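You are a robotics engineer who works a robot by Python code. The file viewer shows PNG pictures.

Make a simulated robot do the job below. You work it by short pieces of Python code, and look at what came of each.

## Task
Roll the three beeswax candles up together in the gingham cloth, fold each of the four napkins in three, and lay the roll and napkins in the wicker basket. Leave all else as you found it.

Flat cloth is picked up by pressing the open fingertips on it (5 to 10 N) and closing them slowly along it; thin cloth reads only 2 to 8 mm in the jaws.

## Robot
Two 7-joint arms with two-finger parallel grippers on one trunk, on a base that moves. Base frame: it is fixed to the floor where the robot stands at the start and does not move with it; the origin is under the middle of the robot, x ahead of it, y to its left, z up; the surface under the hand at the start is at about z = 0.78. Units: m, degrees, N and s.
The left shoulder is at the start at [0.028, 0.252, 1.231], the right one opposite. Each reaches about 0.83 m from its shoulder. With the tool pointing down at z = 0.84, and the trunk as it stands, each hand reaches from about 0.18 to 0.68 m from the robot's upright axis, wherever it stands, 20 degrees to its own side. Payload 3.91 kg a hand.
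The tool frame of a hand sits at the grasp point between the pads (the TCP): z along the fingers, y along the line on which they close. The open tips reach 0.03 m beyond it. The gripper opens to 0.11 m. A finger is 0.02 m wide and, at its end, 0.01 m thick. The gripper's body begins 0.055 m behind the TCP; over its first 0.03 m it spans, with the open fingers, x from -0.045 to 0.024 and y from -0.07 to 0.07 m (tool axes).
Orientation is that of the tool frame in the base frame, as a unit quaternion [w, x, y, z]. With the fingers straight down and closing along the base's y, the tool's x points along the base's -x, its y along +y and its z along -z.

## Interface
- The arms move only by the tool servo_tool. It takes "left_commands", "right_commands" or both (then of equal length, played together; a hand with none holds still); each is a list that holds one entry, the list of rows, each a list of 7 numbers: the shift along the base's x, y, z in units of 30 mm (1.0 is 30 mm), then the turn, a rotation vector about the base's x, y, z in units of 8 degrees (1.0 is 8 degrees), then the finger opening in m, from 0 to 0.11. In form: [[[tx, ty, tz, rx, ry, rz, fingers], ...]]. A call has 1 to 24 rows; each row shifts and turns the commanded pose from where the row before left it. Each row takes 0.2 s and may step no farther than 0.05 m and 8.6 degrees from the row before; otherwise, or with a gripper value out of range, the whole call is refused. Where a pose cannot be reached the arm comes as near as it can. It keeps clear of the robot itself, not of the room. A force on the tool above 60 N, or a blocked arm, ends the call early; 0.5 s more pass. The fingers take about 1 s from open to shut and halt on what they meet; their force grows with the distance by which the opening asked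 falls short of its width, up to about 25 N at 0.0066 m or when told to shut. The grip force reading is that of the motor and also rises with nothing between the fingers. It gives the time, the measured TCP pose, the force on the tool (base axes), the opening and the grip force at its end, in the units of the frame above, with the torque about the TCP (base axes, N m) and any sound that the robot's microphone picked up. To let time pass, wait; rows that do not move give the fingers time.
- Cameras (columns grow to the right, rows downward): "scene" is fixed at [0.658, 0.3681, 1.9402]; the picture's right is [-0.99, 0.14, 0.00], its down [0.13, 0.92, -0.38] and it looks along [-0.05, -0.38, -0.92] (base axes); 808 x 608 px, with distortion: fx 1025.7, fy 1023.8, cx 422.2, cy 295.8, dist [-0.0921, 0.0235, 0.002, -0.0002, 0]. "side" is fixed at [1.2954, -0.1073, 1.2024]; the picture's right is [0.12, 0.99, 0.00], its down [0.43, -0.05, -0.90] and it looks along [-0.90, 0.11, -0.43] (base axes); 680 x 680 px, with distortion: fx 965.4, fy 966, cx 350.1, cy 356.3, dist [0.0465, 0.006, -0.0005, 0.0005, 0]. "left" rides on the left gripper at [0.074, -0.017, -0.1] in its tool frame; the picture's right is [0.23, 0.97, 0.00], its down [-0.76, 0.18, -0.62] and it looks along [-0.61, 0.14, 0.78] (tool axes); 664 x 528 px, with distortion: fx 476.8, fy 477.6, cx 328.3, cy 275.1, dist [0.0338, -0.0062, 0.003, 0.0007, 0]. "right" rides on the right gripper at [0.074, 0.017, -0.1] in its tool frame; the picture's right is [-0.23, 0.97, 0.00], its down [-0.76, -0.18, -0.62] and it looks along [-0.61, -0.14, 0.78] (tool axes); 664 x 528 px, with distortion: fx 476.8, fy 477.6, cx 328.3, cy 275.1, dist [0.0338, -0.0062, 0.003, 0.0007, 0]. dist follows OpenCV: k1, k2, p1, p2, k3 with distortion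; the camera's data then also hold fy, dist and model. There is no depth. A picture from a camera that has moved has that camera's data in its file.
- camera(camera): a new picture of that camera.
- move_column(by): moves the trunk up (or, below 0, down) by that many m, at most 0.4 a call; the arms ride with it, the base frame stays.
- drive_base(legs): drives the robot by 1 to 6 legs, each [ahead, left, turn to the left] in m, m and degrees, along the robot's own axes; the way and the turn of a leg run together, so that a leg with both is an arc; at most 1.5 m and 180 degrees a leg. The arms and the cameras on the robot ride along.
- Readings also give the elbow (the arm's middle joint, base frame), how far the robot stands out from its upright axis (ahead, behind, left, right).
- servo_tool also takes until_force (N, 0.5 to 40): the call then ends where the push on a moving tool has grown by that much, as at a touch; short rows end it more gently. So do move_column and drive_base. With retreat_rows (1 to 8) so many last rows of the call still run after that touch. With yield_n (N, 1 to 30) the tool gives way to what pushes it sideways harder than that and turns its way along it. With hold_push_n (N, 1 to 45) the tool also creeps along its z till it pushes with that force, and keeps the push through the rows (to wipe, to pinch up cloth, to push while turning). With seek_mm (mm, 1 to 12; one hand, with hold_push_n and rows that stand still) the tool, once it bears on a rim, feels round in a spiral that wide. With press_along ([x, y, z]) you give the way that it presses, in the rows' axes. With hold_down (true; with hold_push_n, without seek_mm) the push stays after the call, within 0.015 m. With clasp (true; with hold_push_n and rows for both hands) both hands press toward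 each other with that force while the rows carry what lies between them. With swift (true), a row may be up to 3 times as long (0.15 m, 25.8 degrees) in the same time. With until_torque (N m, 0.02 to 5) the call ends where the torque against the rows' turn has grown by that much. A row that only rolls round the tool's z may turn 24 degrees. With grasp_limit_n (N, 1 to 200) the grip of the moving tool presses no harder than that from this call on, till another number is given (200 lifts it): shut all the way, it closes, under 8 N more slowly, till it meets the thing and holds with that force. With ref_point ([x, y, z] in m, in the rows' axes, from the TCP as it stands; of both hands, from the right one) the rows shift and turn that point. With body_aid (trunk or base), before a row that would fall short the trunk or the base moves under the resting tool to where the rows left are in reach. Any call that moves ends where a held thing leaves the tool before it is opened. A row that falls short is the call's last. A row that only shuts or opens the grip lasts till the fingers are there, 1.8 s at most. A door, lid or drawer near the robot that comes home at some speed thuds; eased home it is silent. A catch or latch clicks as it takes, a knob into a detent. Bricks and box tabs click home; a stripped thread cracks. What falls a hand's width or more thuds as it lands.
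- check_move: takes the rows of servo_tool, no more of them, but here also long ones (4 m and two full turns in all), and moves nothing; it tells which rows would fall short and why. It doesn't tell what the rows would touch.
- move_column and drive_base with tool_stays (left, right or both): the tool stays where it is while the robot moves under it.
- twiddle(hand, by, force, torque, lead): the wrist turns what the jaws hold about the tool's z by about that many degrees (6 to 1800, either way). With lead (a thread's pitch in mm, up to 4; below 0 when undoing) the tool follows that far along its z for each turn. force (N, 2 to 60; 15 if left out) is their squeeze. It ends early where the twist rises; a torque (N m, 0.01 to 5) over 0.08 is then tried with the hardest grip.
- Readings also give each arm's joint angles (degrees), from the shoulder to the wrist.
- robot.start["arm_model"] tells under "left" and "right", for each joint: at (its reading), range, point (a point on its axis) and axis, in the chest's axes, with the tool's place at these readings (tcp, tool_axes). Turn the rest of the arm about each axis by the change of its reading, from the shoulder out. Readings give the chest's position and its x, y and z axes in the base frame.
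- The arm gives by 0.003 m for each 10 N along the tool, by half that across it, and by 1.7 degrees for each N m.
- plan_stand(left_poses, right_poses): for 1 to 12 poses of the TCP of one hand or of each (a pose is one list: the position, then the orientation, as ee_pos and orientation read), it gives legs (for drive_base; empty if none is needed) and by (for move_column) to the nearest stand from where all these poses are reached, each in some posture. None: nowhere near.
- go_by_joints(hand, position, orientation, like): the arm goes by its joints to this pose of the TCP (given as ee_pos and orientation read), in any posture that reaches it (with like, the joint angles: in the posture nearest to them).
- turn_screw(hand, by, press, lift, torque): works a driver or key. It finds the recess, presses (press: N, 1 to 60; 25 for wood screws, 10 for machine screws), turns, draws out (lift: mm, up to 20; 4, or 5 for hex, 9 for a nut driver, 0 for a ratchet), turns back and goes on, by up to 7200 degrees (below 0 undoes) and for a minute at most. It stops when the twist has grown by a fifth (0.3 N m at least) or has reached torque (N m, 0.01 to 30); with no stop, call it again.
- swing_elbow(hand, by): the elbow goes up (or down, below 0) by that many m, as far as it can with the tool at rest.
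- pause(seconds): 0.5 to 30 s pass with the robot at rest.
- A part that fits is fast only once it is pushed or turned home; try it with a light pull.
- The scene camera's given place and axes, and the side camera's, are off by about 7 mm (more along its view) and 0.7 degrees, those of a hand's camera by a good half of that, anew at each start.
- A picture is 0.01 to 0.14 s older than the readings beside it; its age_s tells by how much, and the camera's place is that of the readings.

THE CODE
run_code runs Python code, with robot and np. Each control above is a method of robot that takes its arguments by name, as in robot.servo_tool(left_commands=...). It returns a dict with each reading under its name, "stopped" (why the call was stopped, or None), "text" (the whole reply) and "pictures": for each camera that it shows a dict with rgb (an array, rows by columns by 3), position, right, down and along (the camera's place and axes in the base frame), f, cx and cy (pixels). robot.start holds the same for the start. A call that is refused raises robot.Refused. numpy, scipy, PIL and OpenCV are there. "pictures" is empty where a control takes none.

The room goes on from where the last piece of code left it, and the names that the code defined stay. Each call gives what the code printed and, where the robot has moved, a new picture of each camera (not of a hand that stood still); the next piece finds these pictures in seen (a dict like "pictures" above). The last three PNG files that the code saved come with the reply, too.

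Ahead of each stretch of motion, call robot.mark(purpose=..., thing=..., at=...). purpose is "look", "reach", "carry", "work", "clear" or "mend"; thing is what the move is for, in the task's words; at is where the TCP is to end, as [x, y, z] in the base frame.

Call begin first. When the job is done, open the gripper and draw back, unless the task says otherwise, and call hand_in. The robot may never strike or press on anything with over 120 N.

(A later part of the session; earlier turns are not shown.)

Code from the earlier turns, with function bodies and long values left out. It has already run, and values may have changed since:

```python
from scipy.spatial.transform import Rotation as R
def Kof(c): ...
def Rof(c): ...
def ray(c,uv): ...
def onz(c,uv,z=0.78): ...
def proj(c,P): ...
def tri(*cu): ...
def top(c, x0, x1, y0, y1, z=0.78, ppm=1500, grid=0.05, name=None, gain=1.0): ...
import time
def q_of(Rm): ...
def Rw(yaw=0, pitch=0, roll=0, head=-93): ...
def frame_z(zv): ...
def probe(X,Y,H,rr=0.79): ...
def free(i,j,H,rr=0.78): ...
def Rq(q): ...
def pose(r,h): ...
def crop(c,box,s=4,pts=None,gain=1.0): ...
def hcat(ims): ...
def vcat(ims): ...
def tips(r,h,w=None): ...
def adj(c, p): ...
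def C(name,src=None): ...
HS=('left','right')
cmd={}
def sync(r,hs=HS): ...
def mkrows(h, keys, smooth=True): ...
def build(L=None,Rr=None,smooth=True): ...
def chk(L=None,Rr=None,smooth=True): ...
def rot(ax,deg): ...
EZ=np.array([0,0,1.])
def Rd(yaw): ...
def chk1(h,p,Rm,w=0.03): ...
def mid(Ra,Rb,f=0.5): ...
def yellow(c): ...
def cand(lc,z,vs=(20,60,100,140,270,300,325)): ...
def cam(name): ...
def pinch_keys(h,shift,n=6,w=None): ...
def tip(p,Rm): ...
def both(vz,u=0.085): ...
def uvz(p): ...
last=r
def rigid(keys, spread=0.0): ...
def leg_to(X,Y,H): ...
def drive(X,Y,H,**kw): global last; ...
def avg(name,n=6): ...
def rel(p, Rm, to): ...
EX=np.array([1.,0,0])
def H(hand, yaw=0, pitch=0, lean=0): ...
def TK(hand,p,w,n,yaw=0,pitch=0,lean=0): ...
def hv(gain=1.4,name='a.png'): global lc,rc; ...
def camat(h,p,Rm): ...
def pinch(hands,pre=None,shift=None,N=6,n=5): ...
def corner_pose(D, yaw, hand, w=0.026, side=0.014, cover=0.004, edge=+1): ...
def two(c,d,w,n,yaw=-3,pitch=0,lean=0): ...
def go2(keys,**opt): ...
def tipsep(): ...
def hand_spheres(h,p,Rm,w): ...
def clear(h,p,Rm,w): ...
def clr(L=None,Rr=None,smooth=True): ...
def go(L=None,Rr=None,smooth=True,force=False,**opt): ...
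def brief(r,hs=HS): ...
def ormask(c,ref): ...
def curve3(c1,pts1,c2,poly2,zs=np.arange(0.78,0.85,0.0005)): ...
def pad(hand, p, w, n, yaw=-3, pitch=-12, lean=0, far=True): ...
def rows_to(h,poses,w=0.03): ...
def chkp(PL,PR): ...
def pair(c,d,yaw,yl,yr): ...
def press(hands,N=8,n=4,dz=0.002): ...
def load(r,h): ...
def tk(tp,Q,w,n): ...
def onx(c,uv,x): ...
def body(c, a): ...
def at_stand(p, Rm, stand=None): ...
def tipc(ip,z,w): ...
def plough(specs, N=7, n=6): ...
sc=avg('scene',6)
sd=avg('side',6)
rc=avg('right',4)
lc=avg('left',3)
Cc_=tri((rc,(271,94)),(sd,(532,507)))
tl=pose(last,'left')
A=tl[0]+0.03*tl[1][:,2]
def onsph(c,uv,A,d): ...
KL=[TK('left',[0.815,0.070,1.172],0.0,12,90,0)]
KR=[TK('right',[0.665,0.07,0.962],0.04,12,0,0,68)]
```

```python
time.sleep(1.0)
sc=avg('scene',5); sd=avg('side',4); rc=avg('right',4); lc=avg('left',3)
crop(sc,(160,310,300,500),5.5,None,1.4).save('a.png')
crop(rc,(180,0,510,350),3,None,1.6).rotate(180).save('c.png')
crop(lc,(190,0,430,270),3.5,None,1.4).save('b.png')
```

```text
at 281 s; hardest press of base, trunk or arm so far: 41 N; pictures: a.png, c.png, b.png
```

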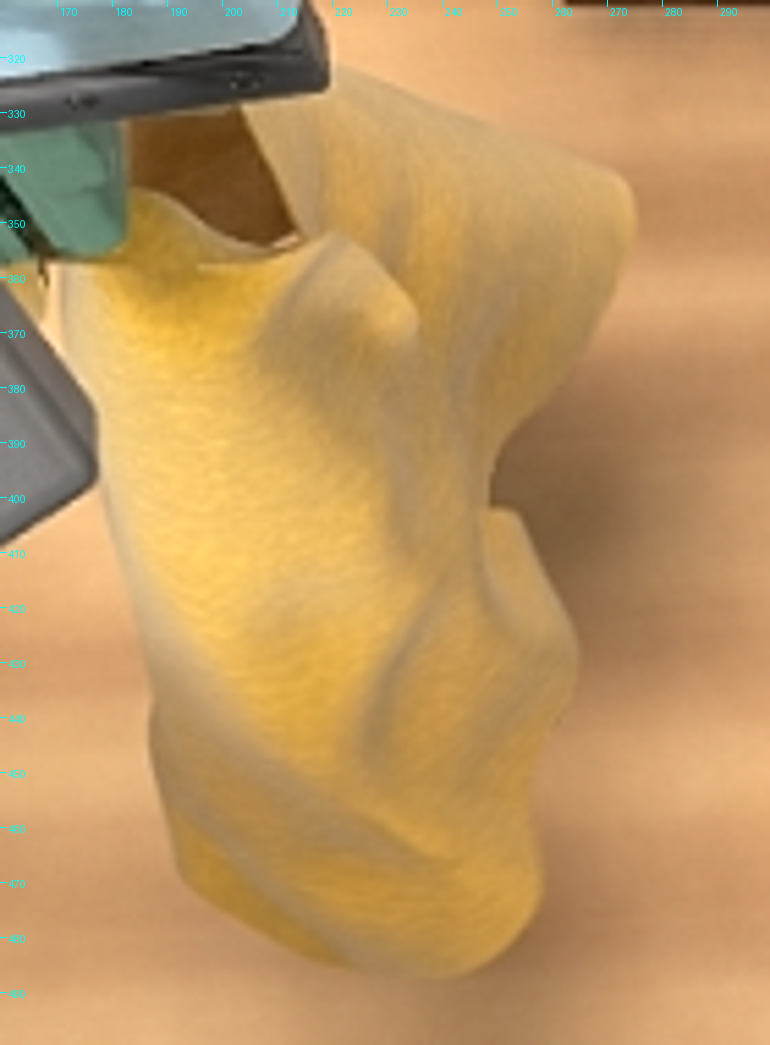

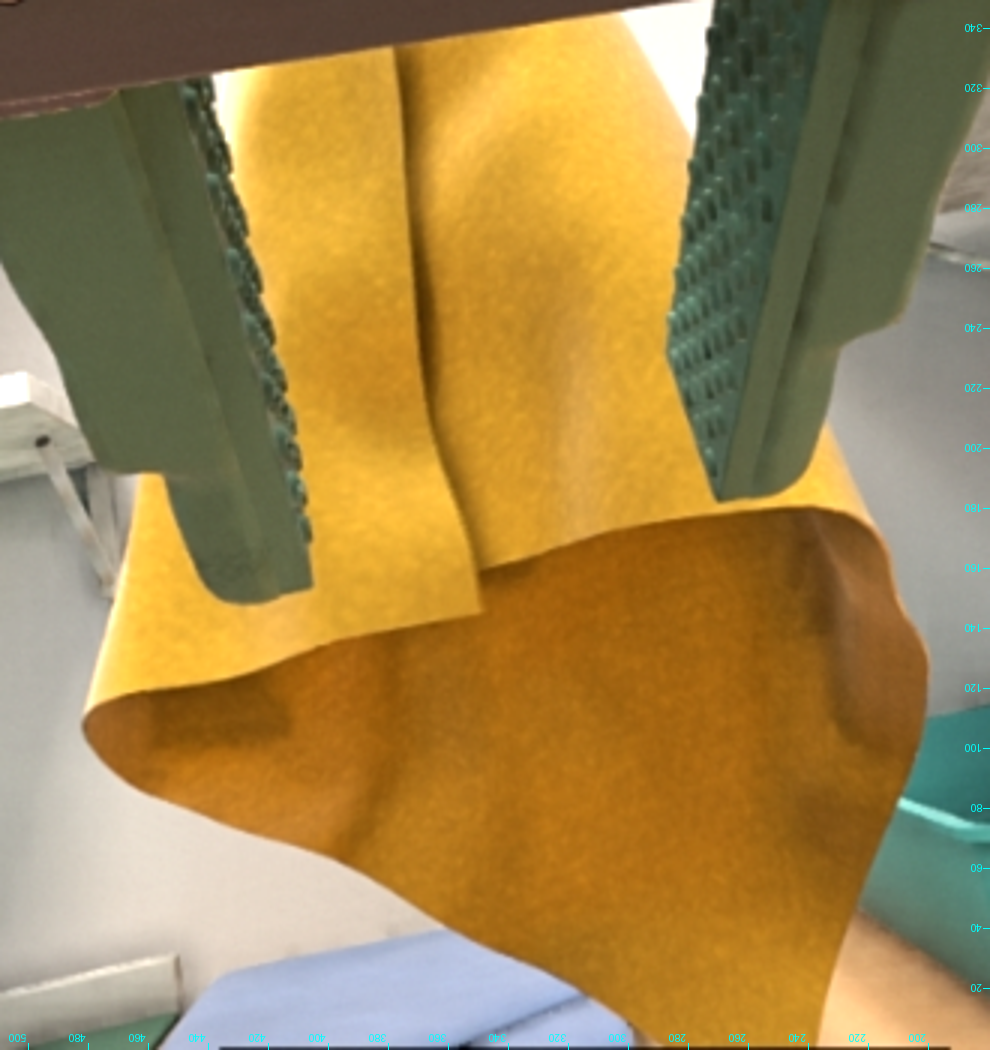

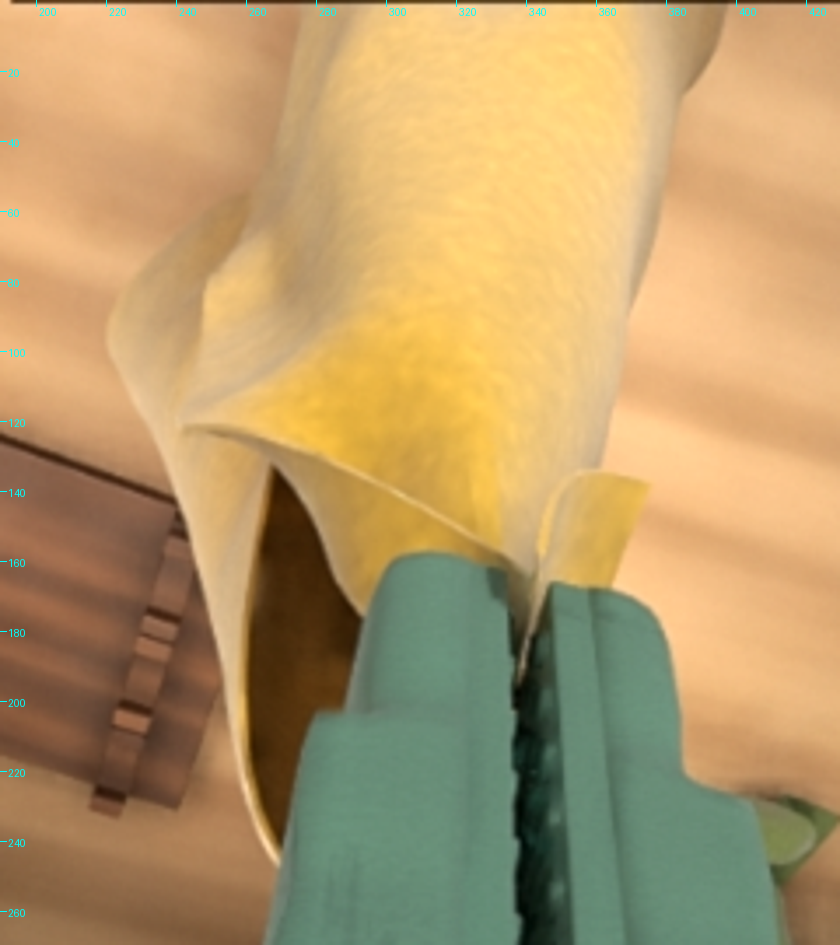

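```python
print('D',tri((rc,(349,145)),(sc,(249,402))))
print('C',onx(sd,(476,556),0.83))
KL=[TK('left',[0.74,0.095,1.17],0.0,3,90,0),TK('left',[0.615,0.118,1.142],0.0,5,90,0),TK('left',[0.635,0.120,1.105],0.0,2,90,0),TK('left',[0.76,0.120,1.02],0.0,4,90,0),TK('left',[0.885,0.120,0.885],0.0,5,90,0)]
KR=[TK('right',[0.49,0.10,0.96],0.03,5,-15,0,40),TK('right',[0.44,0.12,0.94],0.028,4,-38,0,20),TK('right',[0.50,0.12,0.93],0.028,4,-66,0,6),TK('right',[0.665,0.125,0.875],0.028,6,-90,0,0)]
print(clr(KL,KR)); chk(KL,KR)
```

```text
D (array([0.78959326, 0.06173487, 0.95362239]), [0.0053, 0.0053])
C [0.83       0.0249794  0.84010166]
{'left': [0.243, 0.143, 0.188], 'right': [0.044, 0.158, 0.148]}
check: every row is in reach
at 281 s; hardest press of base, trunk or arm so far: 41 N; pictures: scene, side
```

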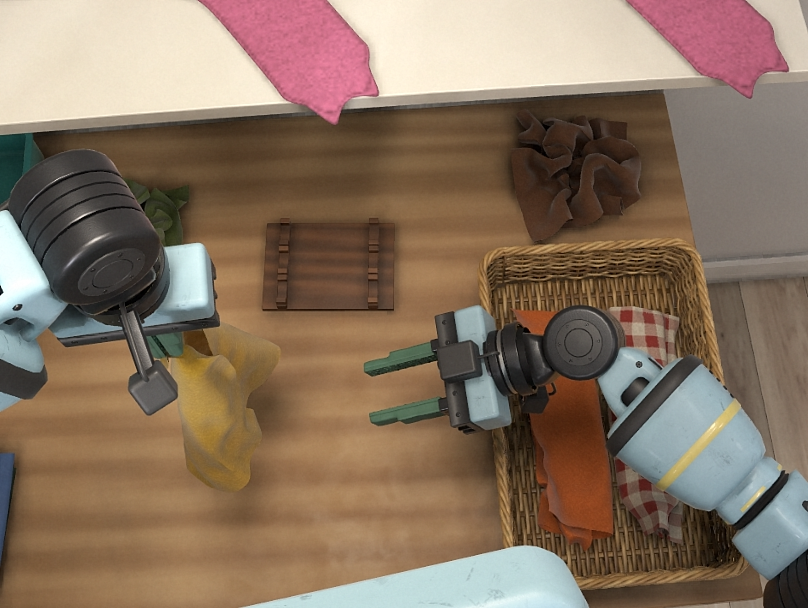

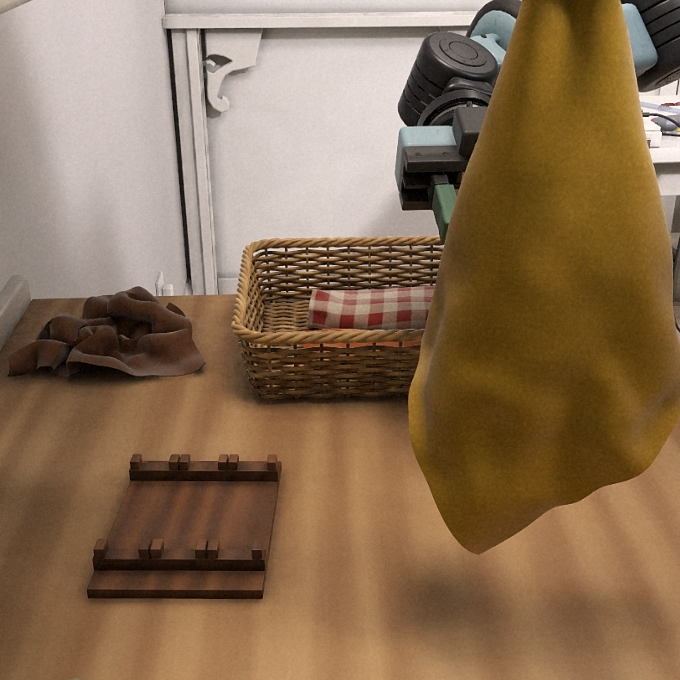

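```python
robot.mark(purpose="work",thing="yellow napkin: lay down to take the second corner",at=[0.89,0.10,0.88])
KL=[TK('left',[0.74,0.090,1.17],0.0,3,90,0),TK('left',[0.605,0.105,1.142],0.0,5,90,0),TK('left',[0.620,0.105,1.105],0.0,2,90,0),TK('left',[0.745,0.103,1.005],0.0,4,90,0),TK('left',[0.888,0.100,0.852],0.0,6,90,0)]
KR=[TK('right',[0.49,0.10,0.96],0.03,5,-15,0,40),TK('right',[0.43,0.12,0.94],0.028,4,-38,0,20),TK('right',[0.49,0.12,0.93],0.028,5,-66,0,6),TK('right',[0.660,0.105,0.875],0.028,6,-90,0,0)]
r=go(KL,KR)
sc=avg('scene',3); lc=cam('left'); rc=cam('right')
hcat([top(sc,0.55,0.93,-0.03,0.25,z=0.795,ppm=2300,grid=0.05,gain=1.3),top(rc,0.55,0.93,-0.03,0.25,z=0.795,ppm=2300,grid=0.05,gain=1.3)]).save('b.png')
```

```text
off left [1.1 1.  3.9] 0.4
  off right [-0.5 -2.1  2.8] 0.3
  left [0.8891, 0.101, 0.8859] w 0.0021 gf 23.9 F [-0.6, -0.5, 0.0] elb [1.13, 0.25, 1.2] q [85, 30, -107, 92, 78, -68, 65]
  right [0.6595, 0.1029, 0.9078] w 0.0295 gf 0.0 F [0.1, -0.1, 0.0] elb [0.39, 0.26, 1.09] q [62, 21, -71, 91, 58, -95, 64]
  t 286.2 
  wall 12.7
at 286 s; hardest press of base, trunk or arm so far: 41 N; pictures: scene, right, left, side, b.png
```

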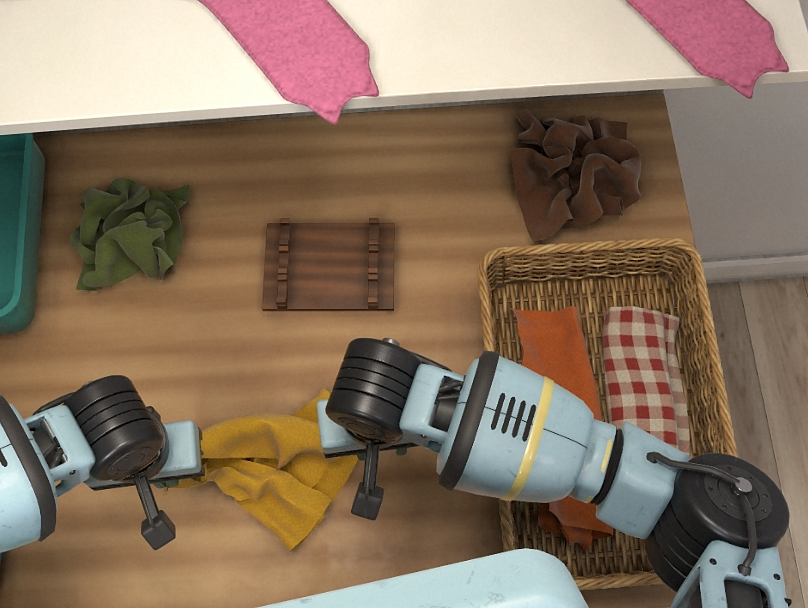

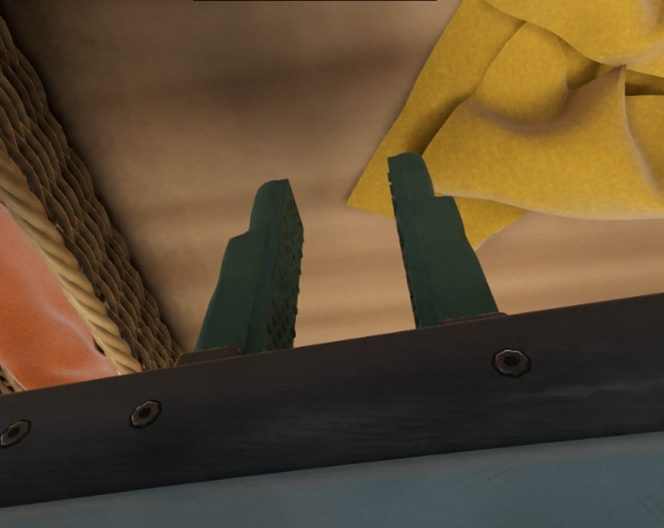

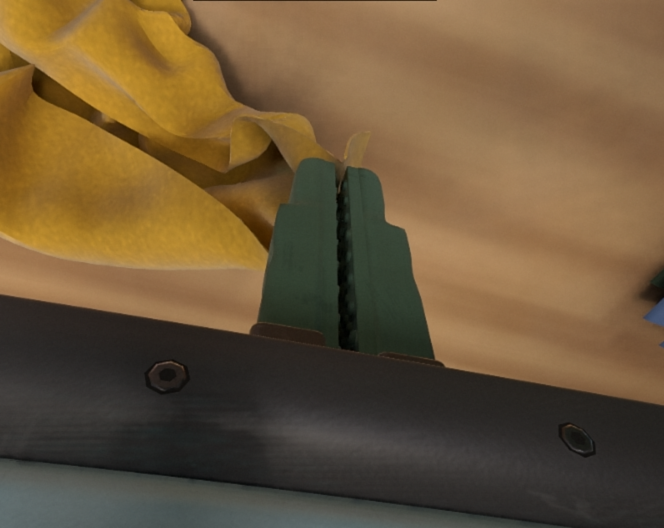

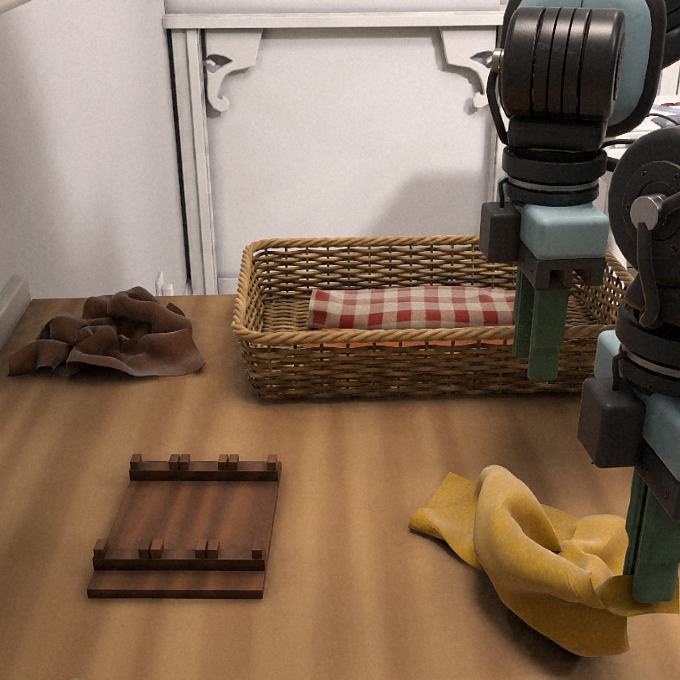

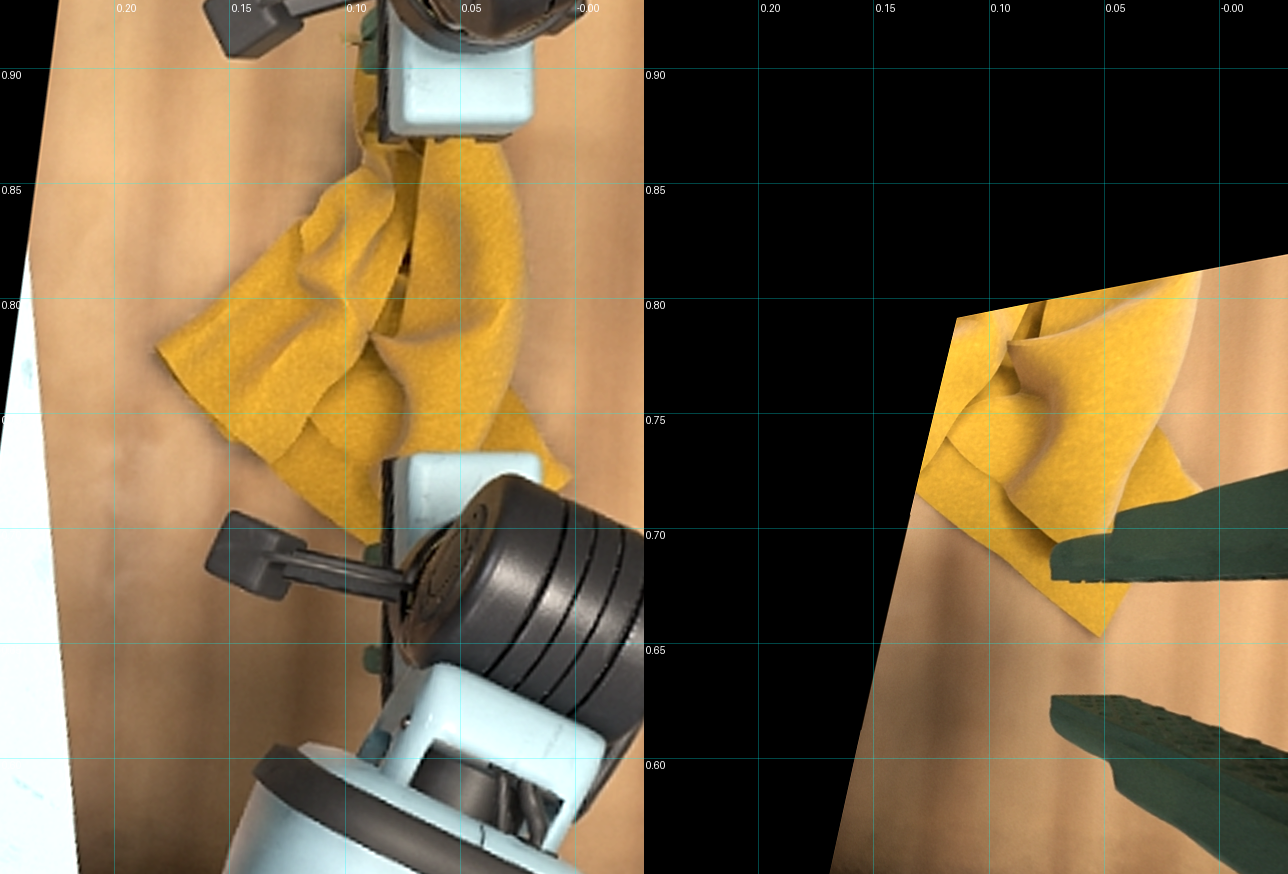

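```python
robot.mark(purpose="reach",thing="yellow napkin: second corner",at=[0.755,0.121,0.812])
KL=[TK('left',[0.915,0.092,0.866],0.0,6,90,0)]
KR=[TK('right',[0.725,0.118,0.86],0.028,4,-118,0,0),TK('right',[0.752,0.124,0.828],0.028,3,-130,0,0)]
print(clr(KL,KR)); r=go(KL,KR)
sc=avg('scene',3); rc=cam('right'); crop(rc,(150,0,560,330),2.8,None,1.5).save('a.png')
top(rc,0.69,0.85,0.06,0.22,z=0.787,ppm=5000,grid=0.02,gain=1.5,name='b.png')
```

```text
{'left': [0.304, 0.181, 0.157], 'right': [0.111, 0.18, 0.131]}
  off left [1.  1.2 4.7] 0.5
  off right [-0.4 -1.3  2.4] 0.1
  left [0.916, 0.0932, 0.9007] w 0.0021 gf 23.9 F [-0.9, -0.3, -0.1] elb [1.15, 0.26, 1.2] q [87, 34, -106, 93, 80, -69, 61]
  right [0.7516, 0.1227, 0.8604] w 0.0295 gf 0.0 F [0.2, 0.1, -0.1] elb [0.48, 0.27, 1.05] q [56, 6, -70, 79, 47, -94, 105]
  t 288.1 
  wall 4.9
at 288 s; hardest press of base, trunk or arm so far: 41 N; pictures: scene, right, left, side, a.png, b.png
```

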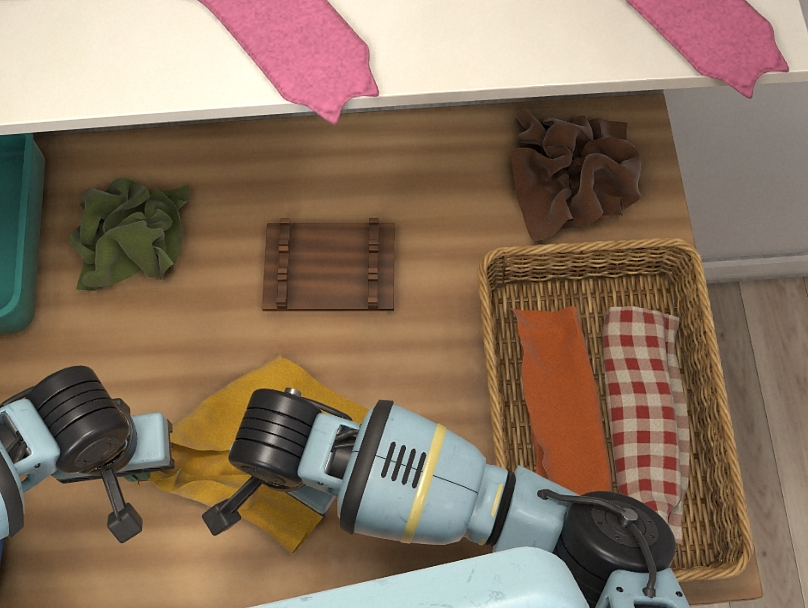

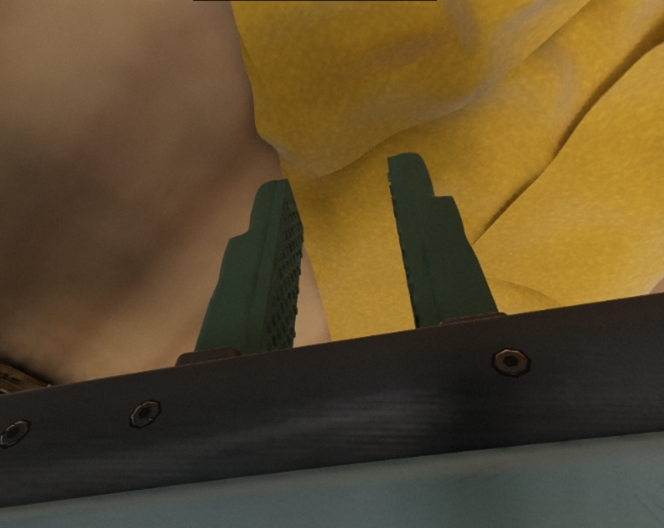

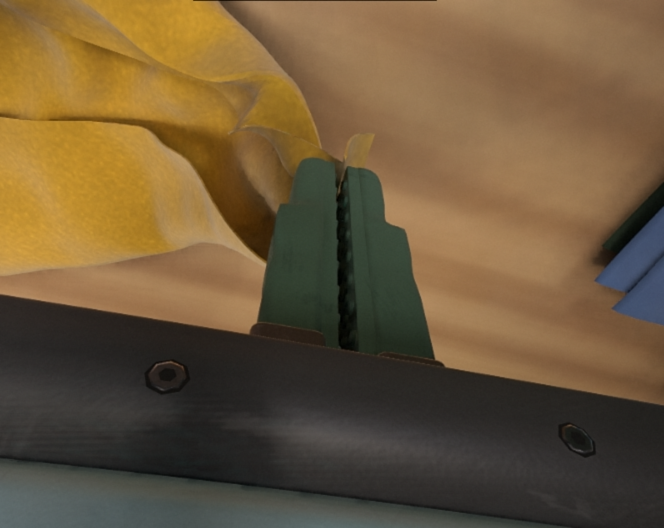

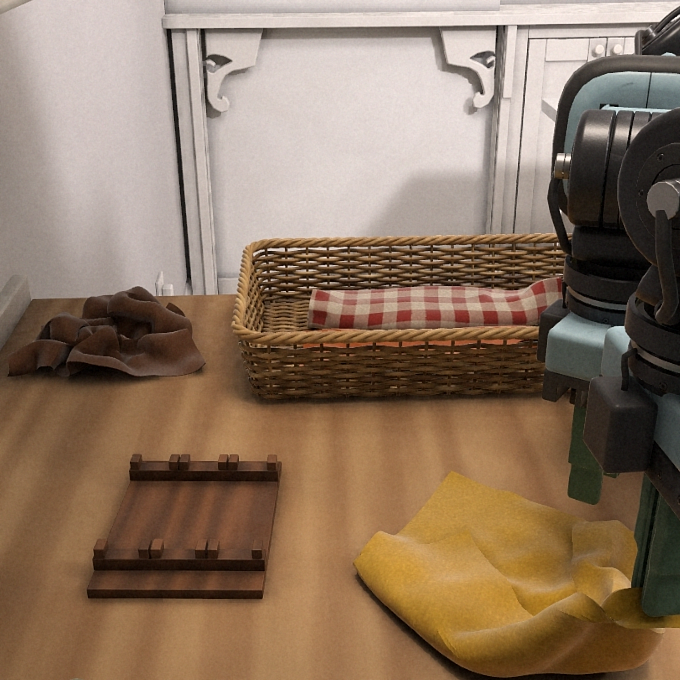

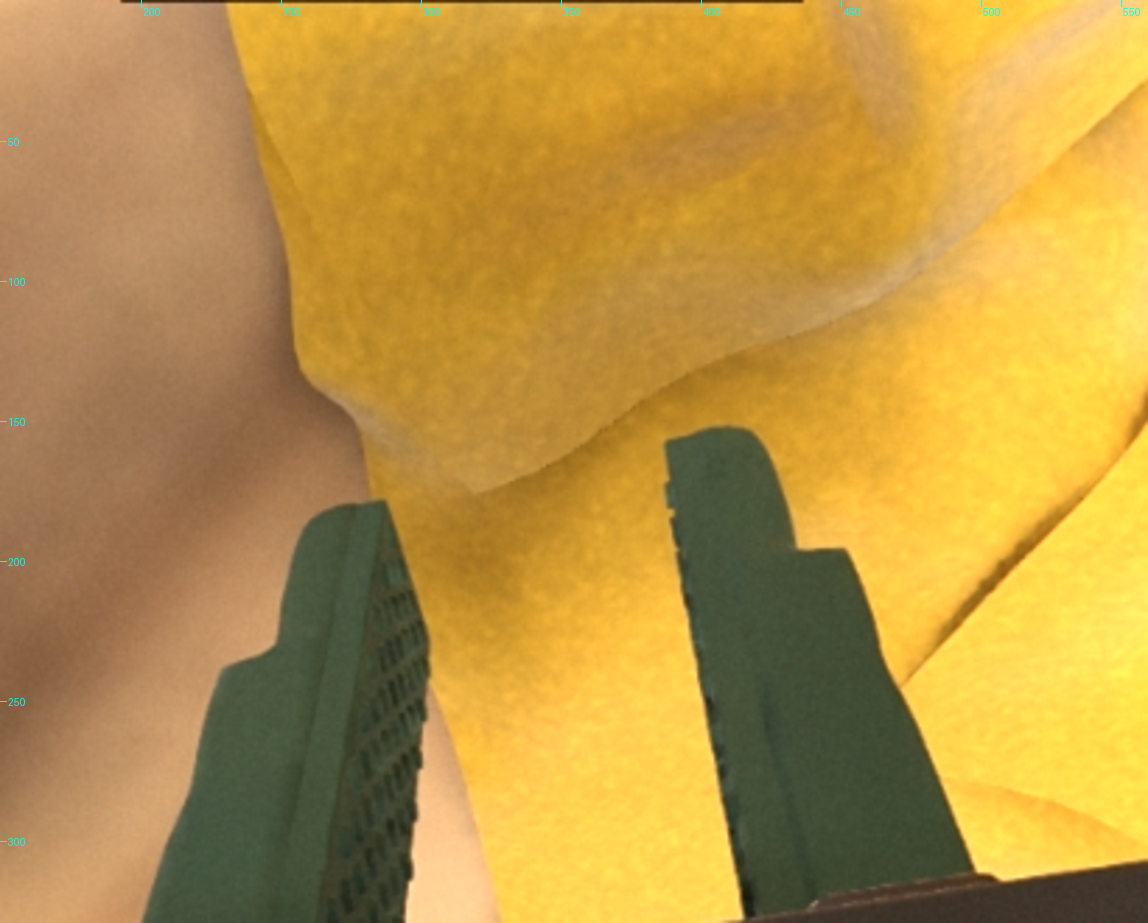

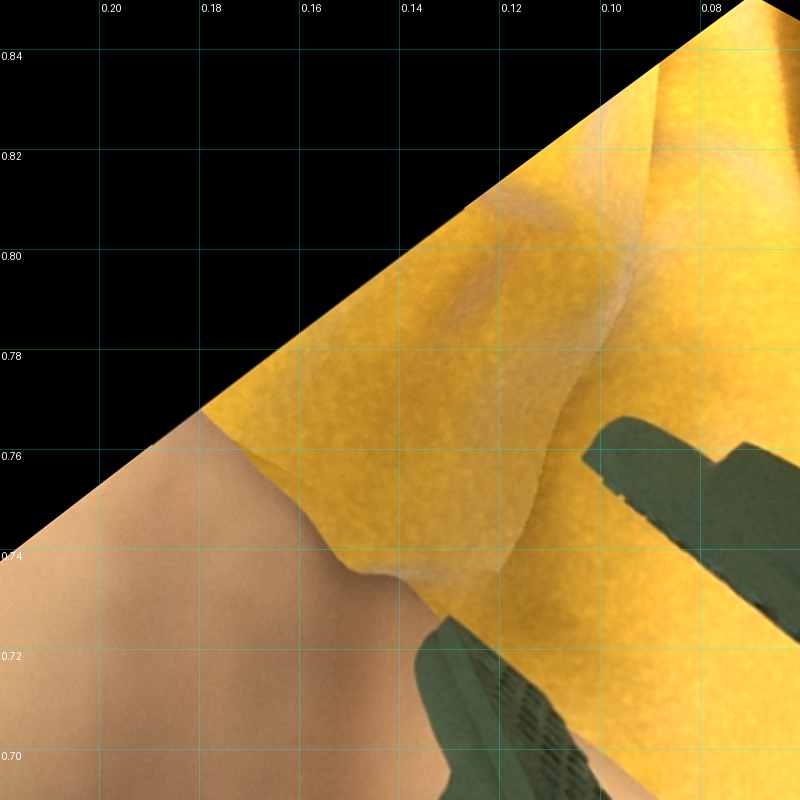

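```python
yaw=-108; eAD=rot(EZ,-18)@EX
KR=[TK('right',[0.7585,0.1245,0.803],0.0295,2,yaw),TK('right',[0.7590,0.1245,0.7835],0.0295,2,yaw)]
r=go(None,KR)
rc=cam('right'); crop(rc,(150,30,560,300),2.8,None,1.5).save('b.png')
```

```text
WARN right_commands 4 0.0139 11.0
WARN right_commands 4 0.0139 11.0
Traceback (most recent call last):
  File "code124", line 3, in <module>
    r=go(None,KR)
  File "code69", line 33, in go
    r=_go(L,Rr,smooth,**opt)
  File "code12", line 43, in go
    r=robot.servo_tool(**kw,**opt); last=r
Refused: row 1 steps farther than a row can; nothing moved
at 289 s; hardest press of base, trunk or arm so far: 41 N; pictures: scene, side
```

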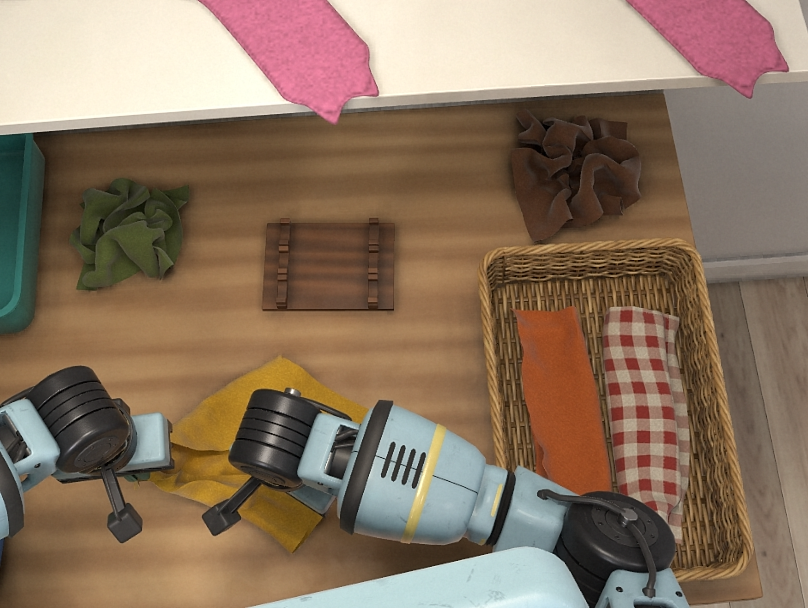

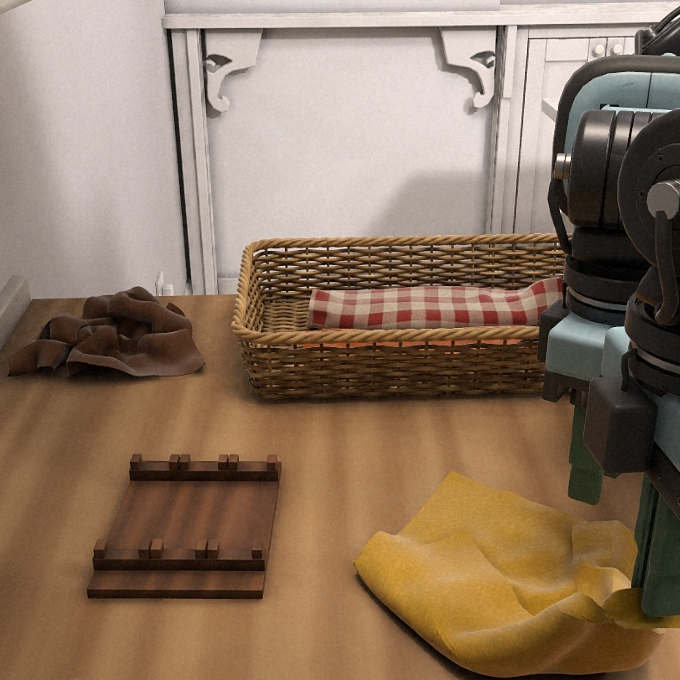

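```python
KR=[TK('right',[0.7585,0.1255,0.803],0.0295,3,yaw),TK('right',[0.7590,0.1255,0.7835],0.0295,2,yaw)]
r=go(None,KR)
rc=cam('right'); crop(rc,(150,30,560,300),2.8,None,1.5).save('b.png')
```

```text
off right [ 0.5 -0.9  2.4] 0.4
  right [0.7595, 0.1246, 0.8159] w 0.0295 gf 0.0 F [0.2, 0.0, 0.2] elb [0.49, 0.27, 1.05] q [56, 4, -76, 72, 48, -85, 84]
  t 290.7 
  wall 6.2
at 291 s; hardest press of base, trunk or arm so far: 41 N; pictures: scene, right, side, b.png
```

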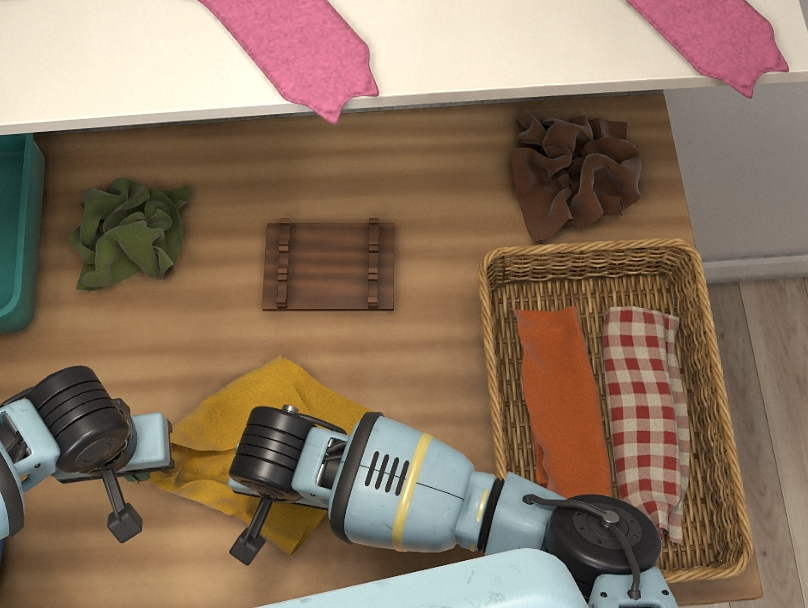

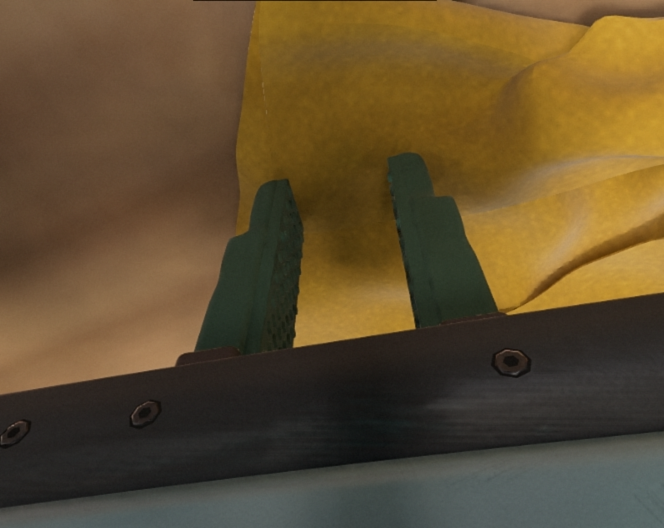

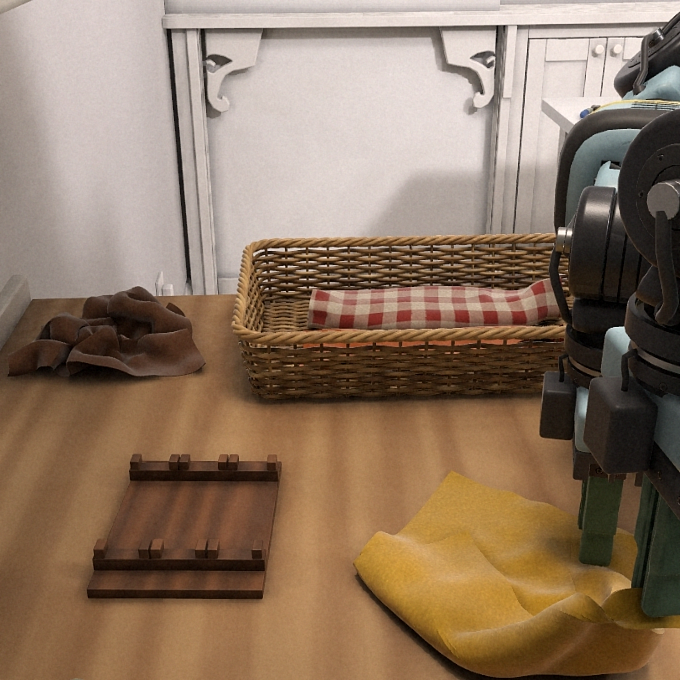

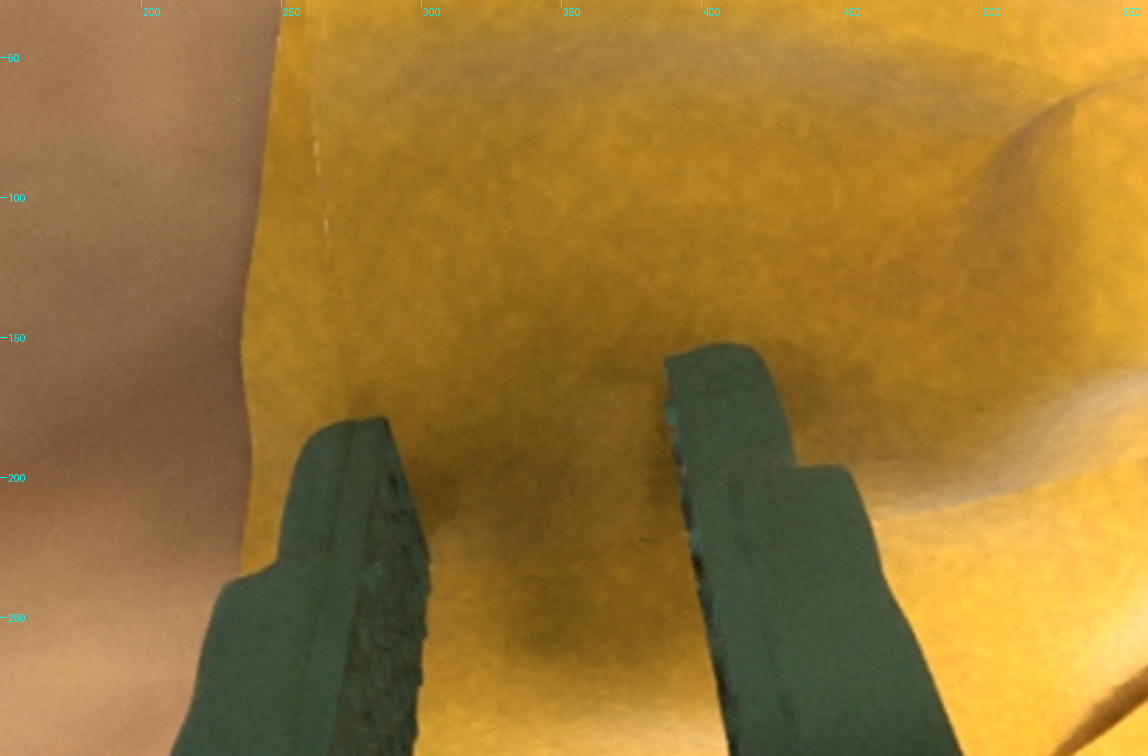

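```python
sync(last,['right']); cmd['right'][2]=0.0295
r=pinch(['right'],None,{'right':0.008*eAD},N=6)
rc=cam('right'); crop(rc,(150,30,560,300),2.8,None,1.5).save('b.png')
```

```text
right [0.7664, 0.1216, 0.8104] w 0.0 gf 10.5 F [-1.4, 1.3, 7.6] elb [0.5, 0.27, 1.05] q [56, 2, -76, 68, 48, -85, 82]
  t 293.3 
  wall 8.6
at 293 s; hardest press of base, trunk or arm so far: 41 N; pictures: scene, right, side, b.png
```

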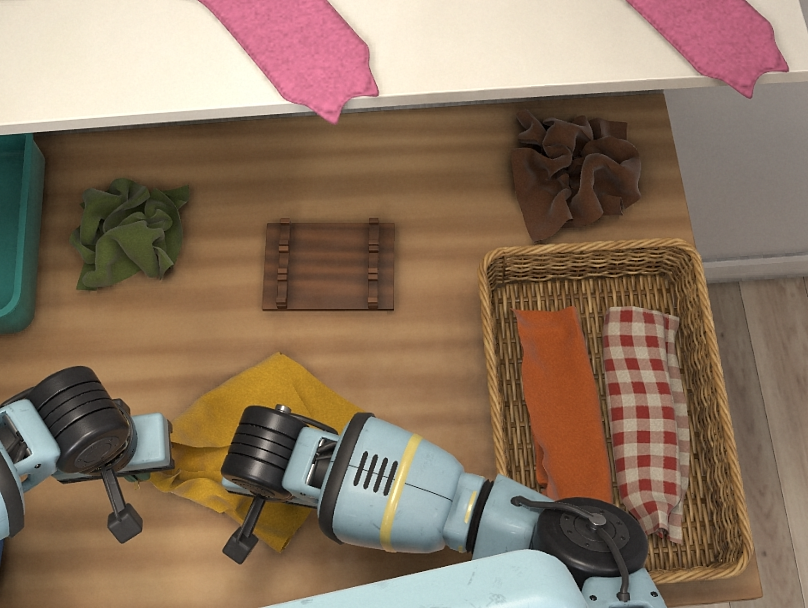

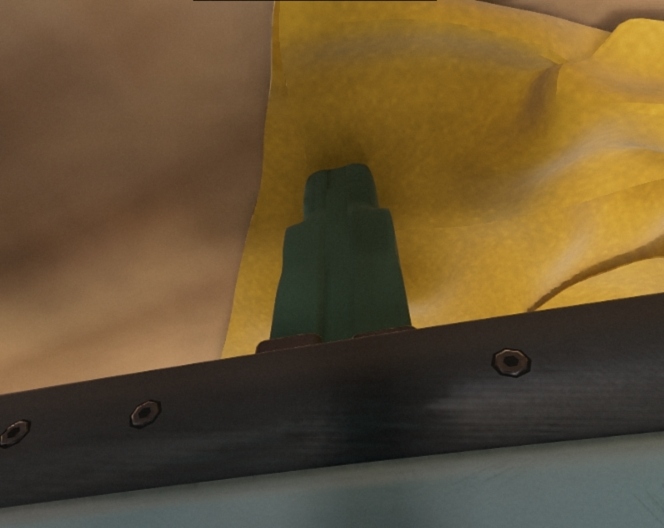

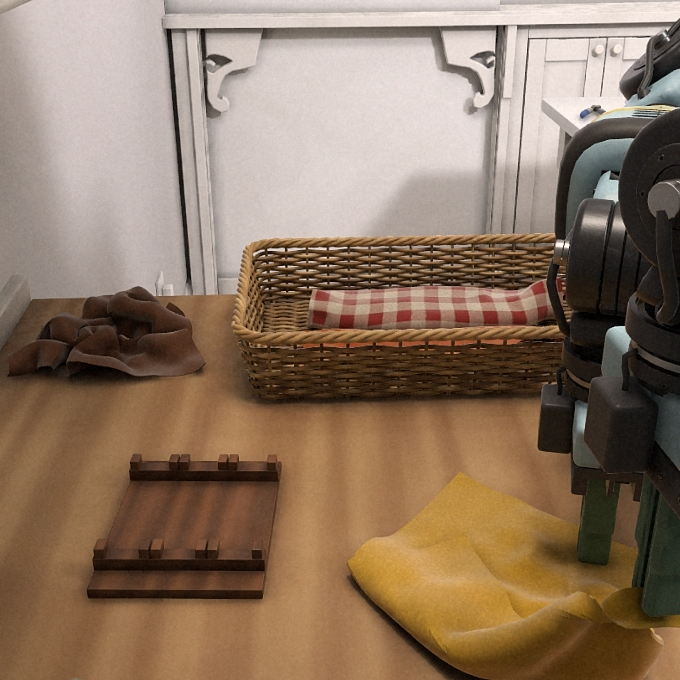

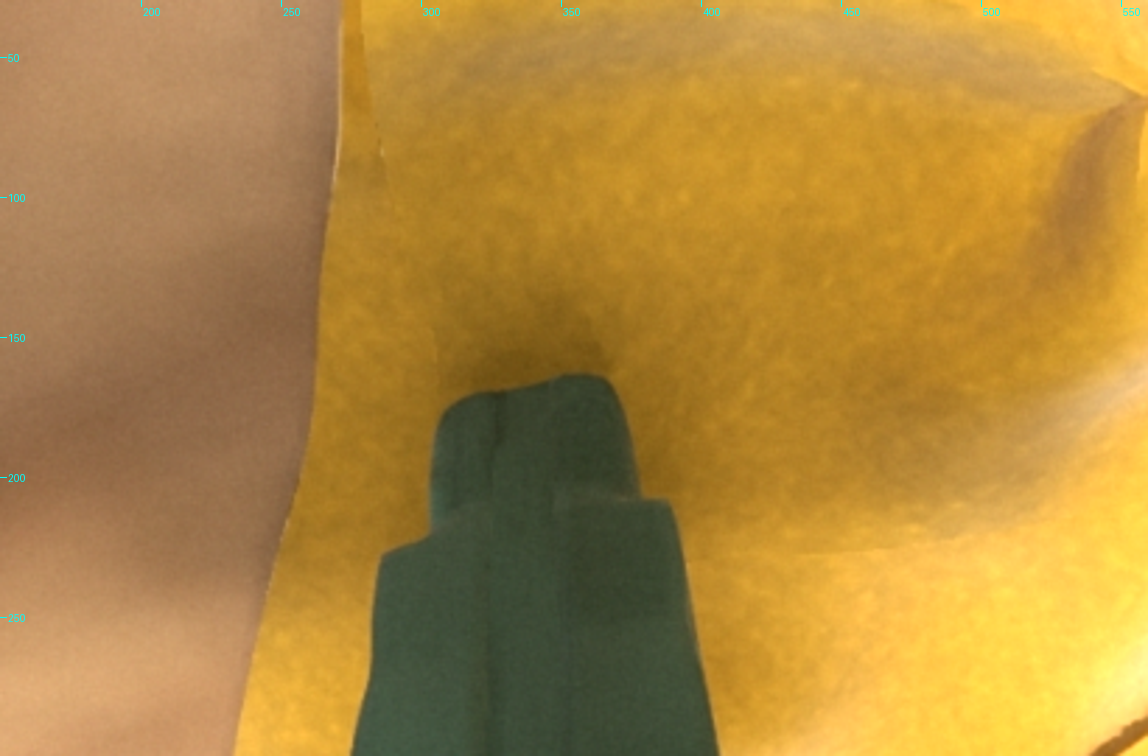

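```python
robot.mark(purpose="mend",thing="yellow napkin: second corner, second pinch",at=[0.785,0.115,0.811])
T0={'left':np.zeros(3),'right':np.zeros(3)}
def bear(r,h,e):
    # where along the horizontal unit vector e the press acts, from the tips' middle
    F=np.array(r[h+'_contact_force']);T=np.array(r[h+'_wrist_torque'])-T0[h]
    d=np.array([-T[1]-0.03*F[0],T[0]-0.03*F[1],0])/max(F[2],.5); return float(d@e)
def rock(h,e,deg,p=None,Rm=None):
    # tilt about the tips' middle so that the finger on the +e side goes down
    if p is None: p,Rm,_=cmd[h]
    Q=R.from_rotvec(np.cross(EZ,e)*np.radians(deg)).as_matrix(); t=p+0.03*Rm[:,2]; R2=Q@Rm; return t-0.03*R2[:,2],R2
def hp(K,N):
    r=go(K.get('left'),K.get('right'),smooth=False,hold_push_n=N,press_along=[0,0,-1])
    for h in K: cmd[h][0]=cmd[h][0]-0.0003*r[h+'_contact_force'][2]*EZ
    return r
print('zero before',[last[h+'_wrist_torque'] for h in HS])
p,Rm,_=cmd['right']; q,R2=rock('right',eAD,1.2,p+0.0145*eAD,Rm)
r=hp({'right':[(p+0.0145*eAD,Rm,0.029,4),(q,R2,0.029,1),(None,None,None,1)]},8)
print(bear(r,'right',eAD),r['right_wrist_torque'],r['right_contact_force'])
rc=cam('right'); crop(rc,(150,30,560,300),2.8,None,1.5).save('b.png')
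```

```text
zero before [[0.09, -0.1, 0.0], [0.07, 0.07, 0.01]]
  right [0.7808, 0.1167, 0.8107] w 0.0284 gf 0.0 F [-1.8, 0.5, 7.2] elb [0.52, 0.27, 1.05] q [57, -1, -76, 64, 48, -85, 82]
  t 294.7 
  wall 5.3
0.017848131596113762 [-0.05, -0.06, 0.0] [-1.8, 0.5, 7.2]
at 295 s; hardest press of base, trunk or arm so far: 41 N; pictures: scene, right, side, b.png
```

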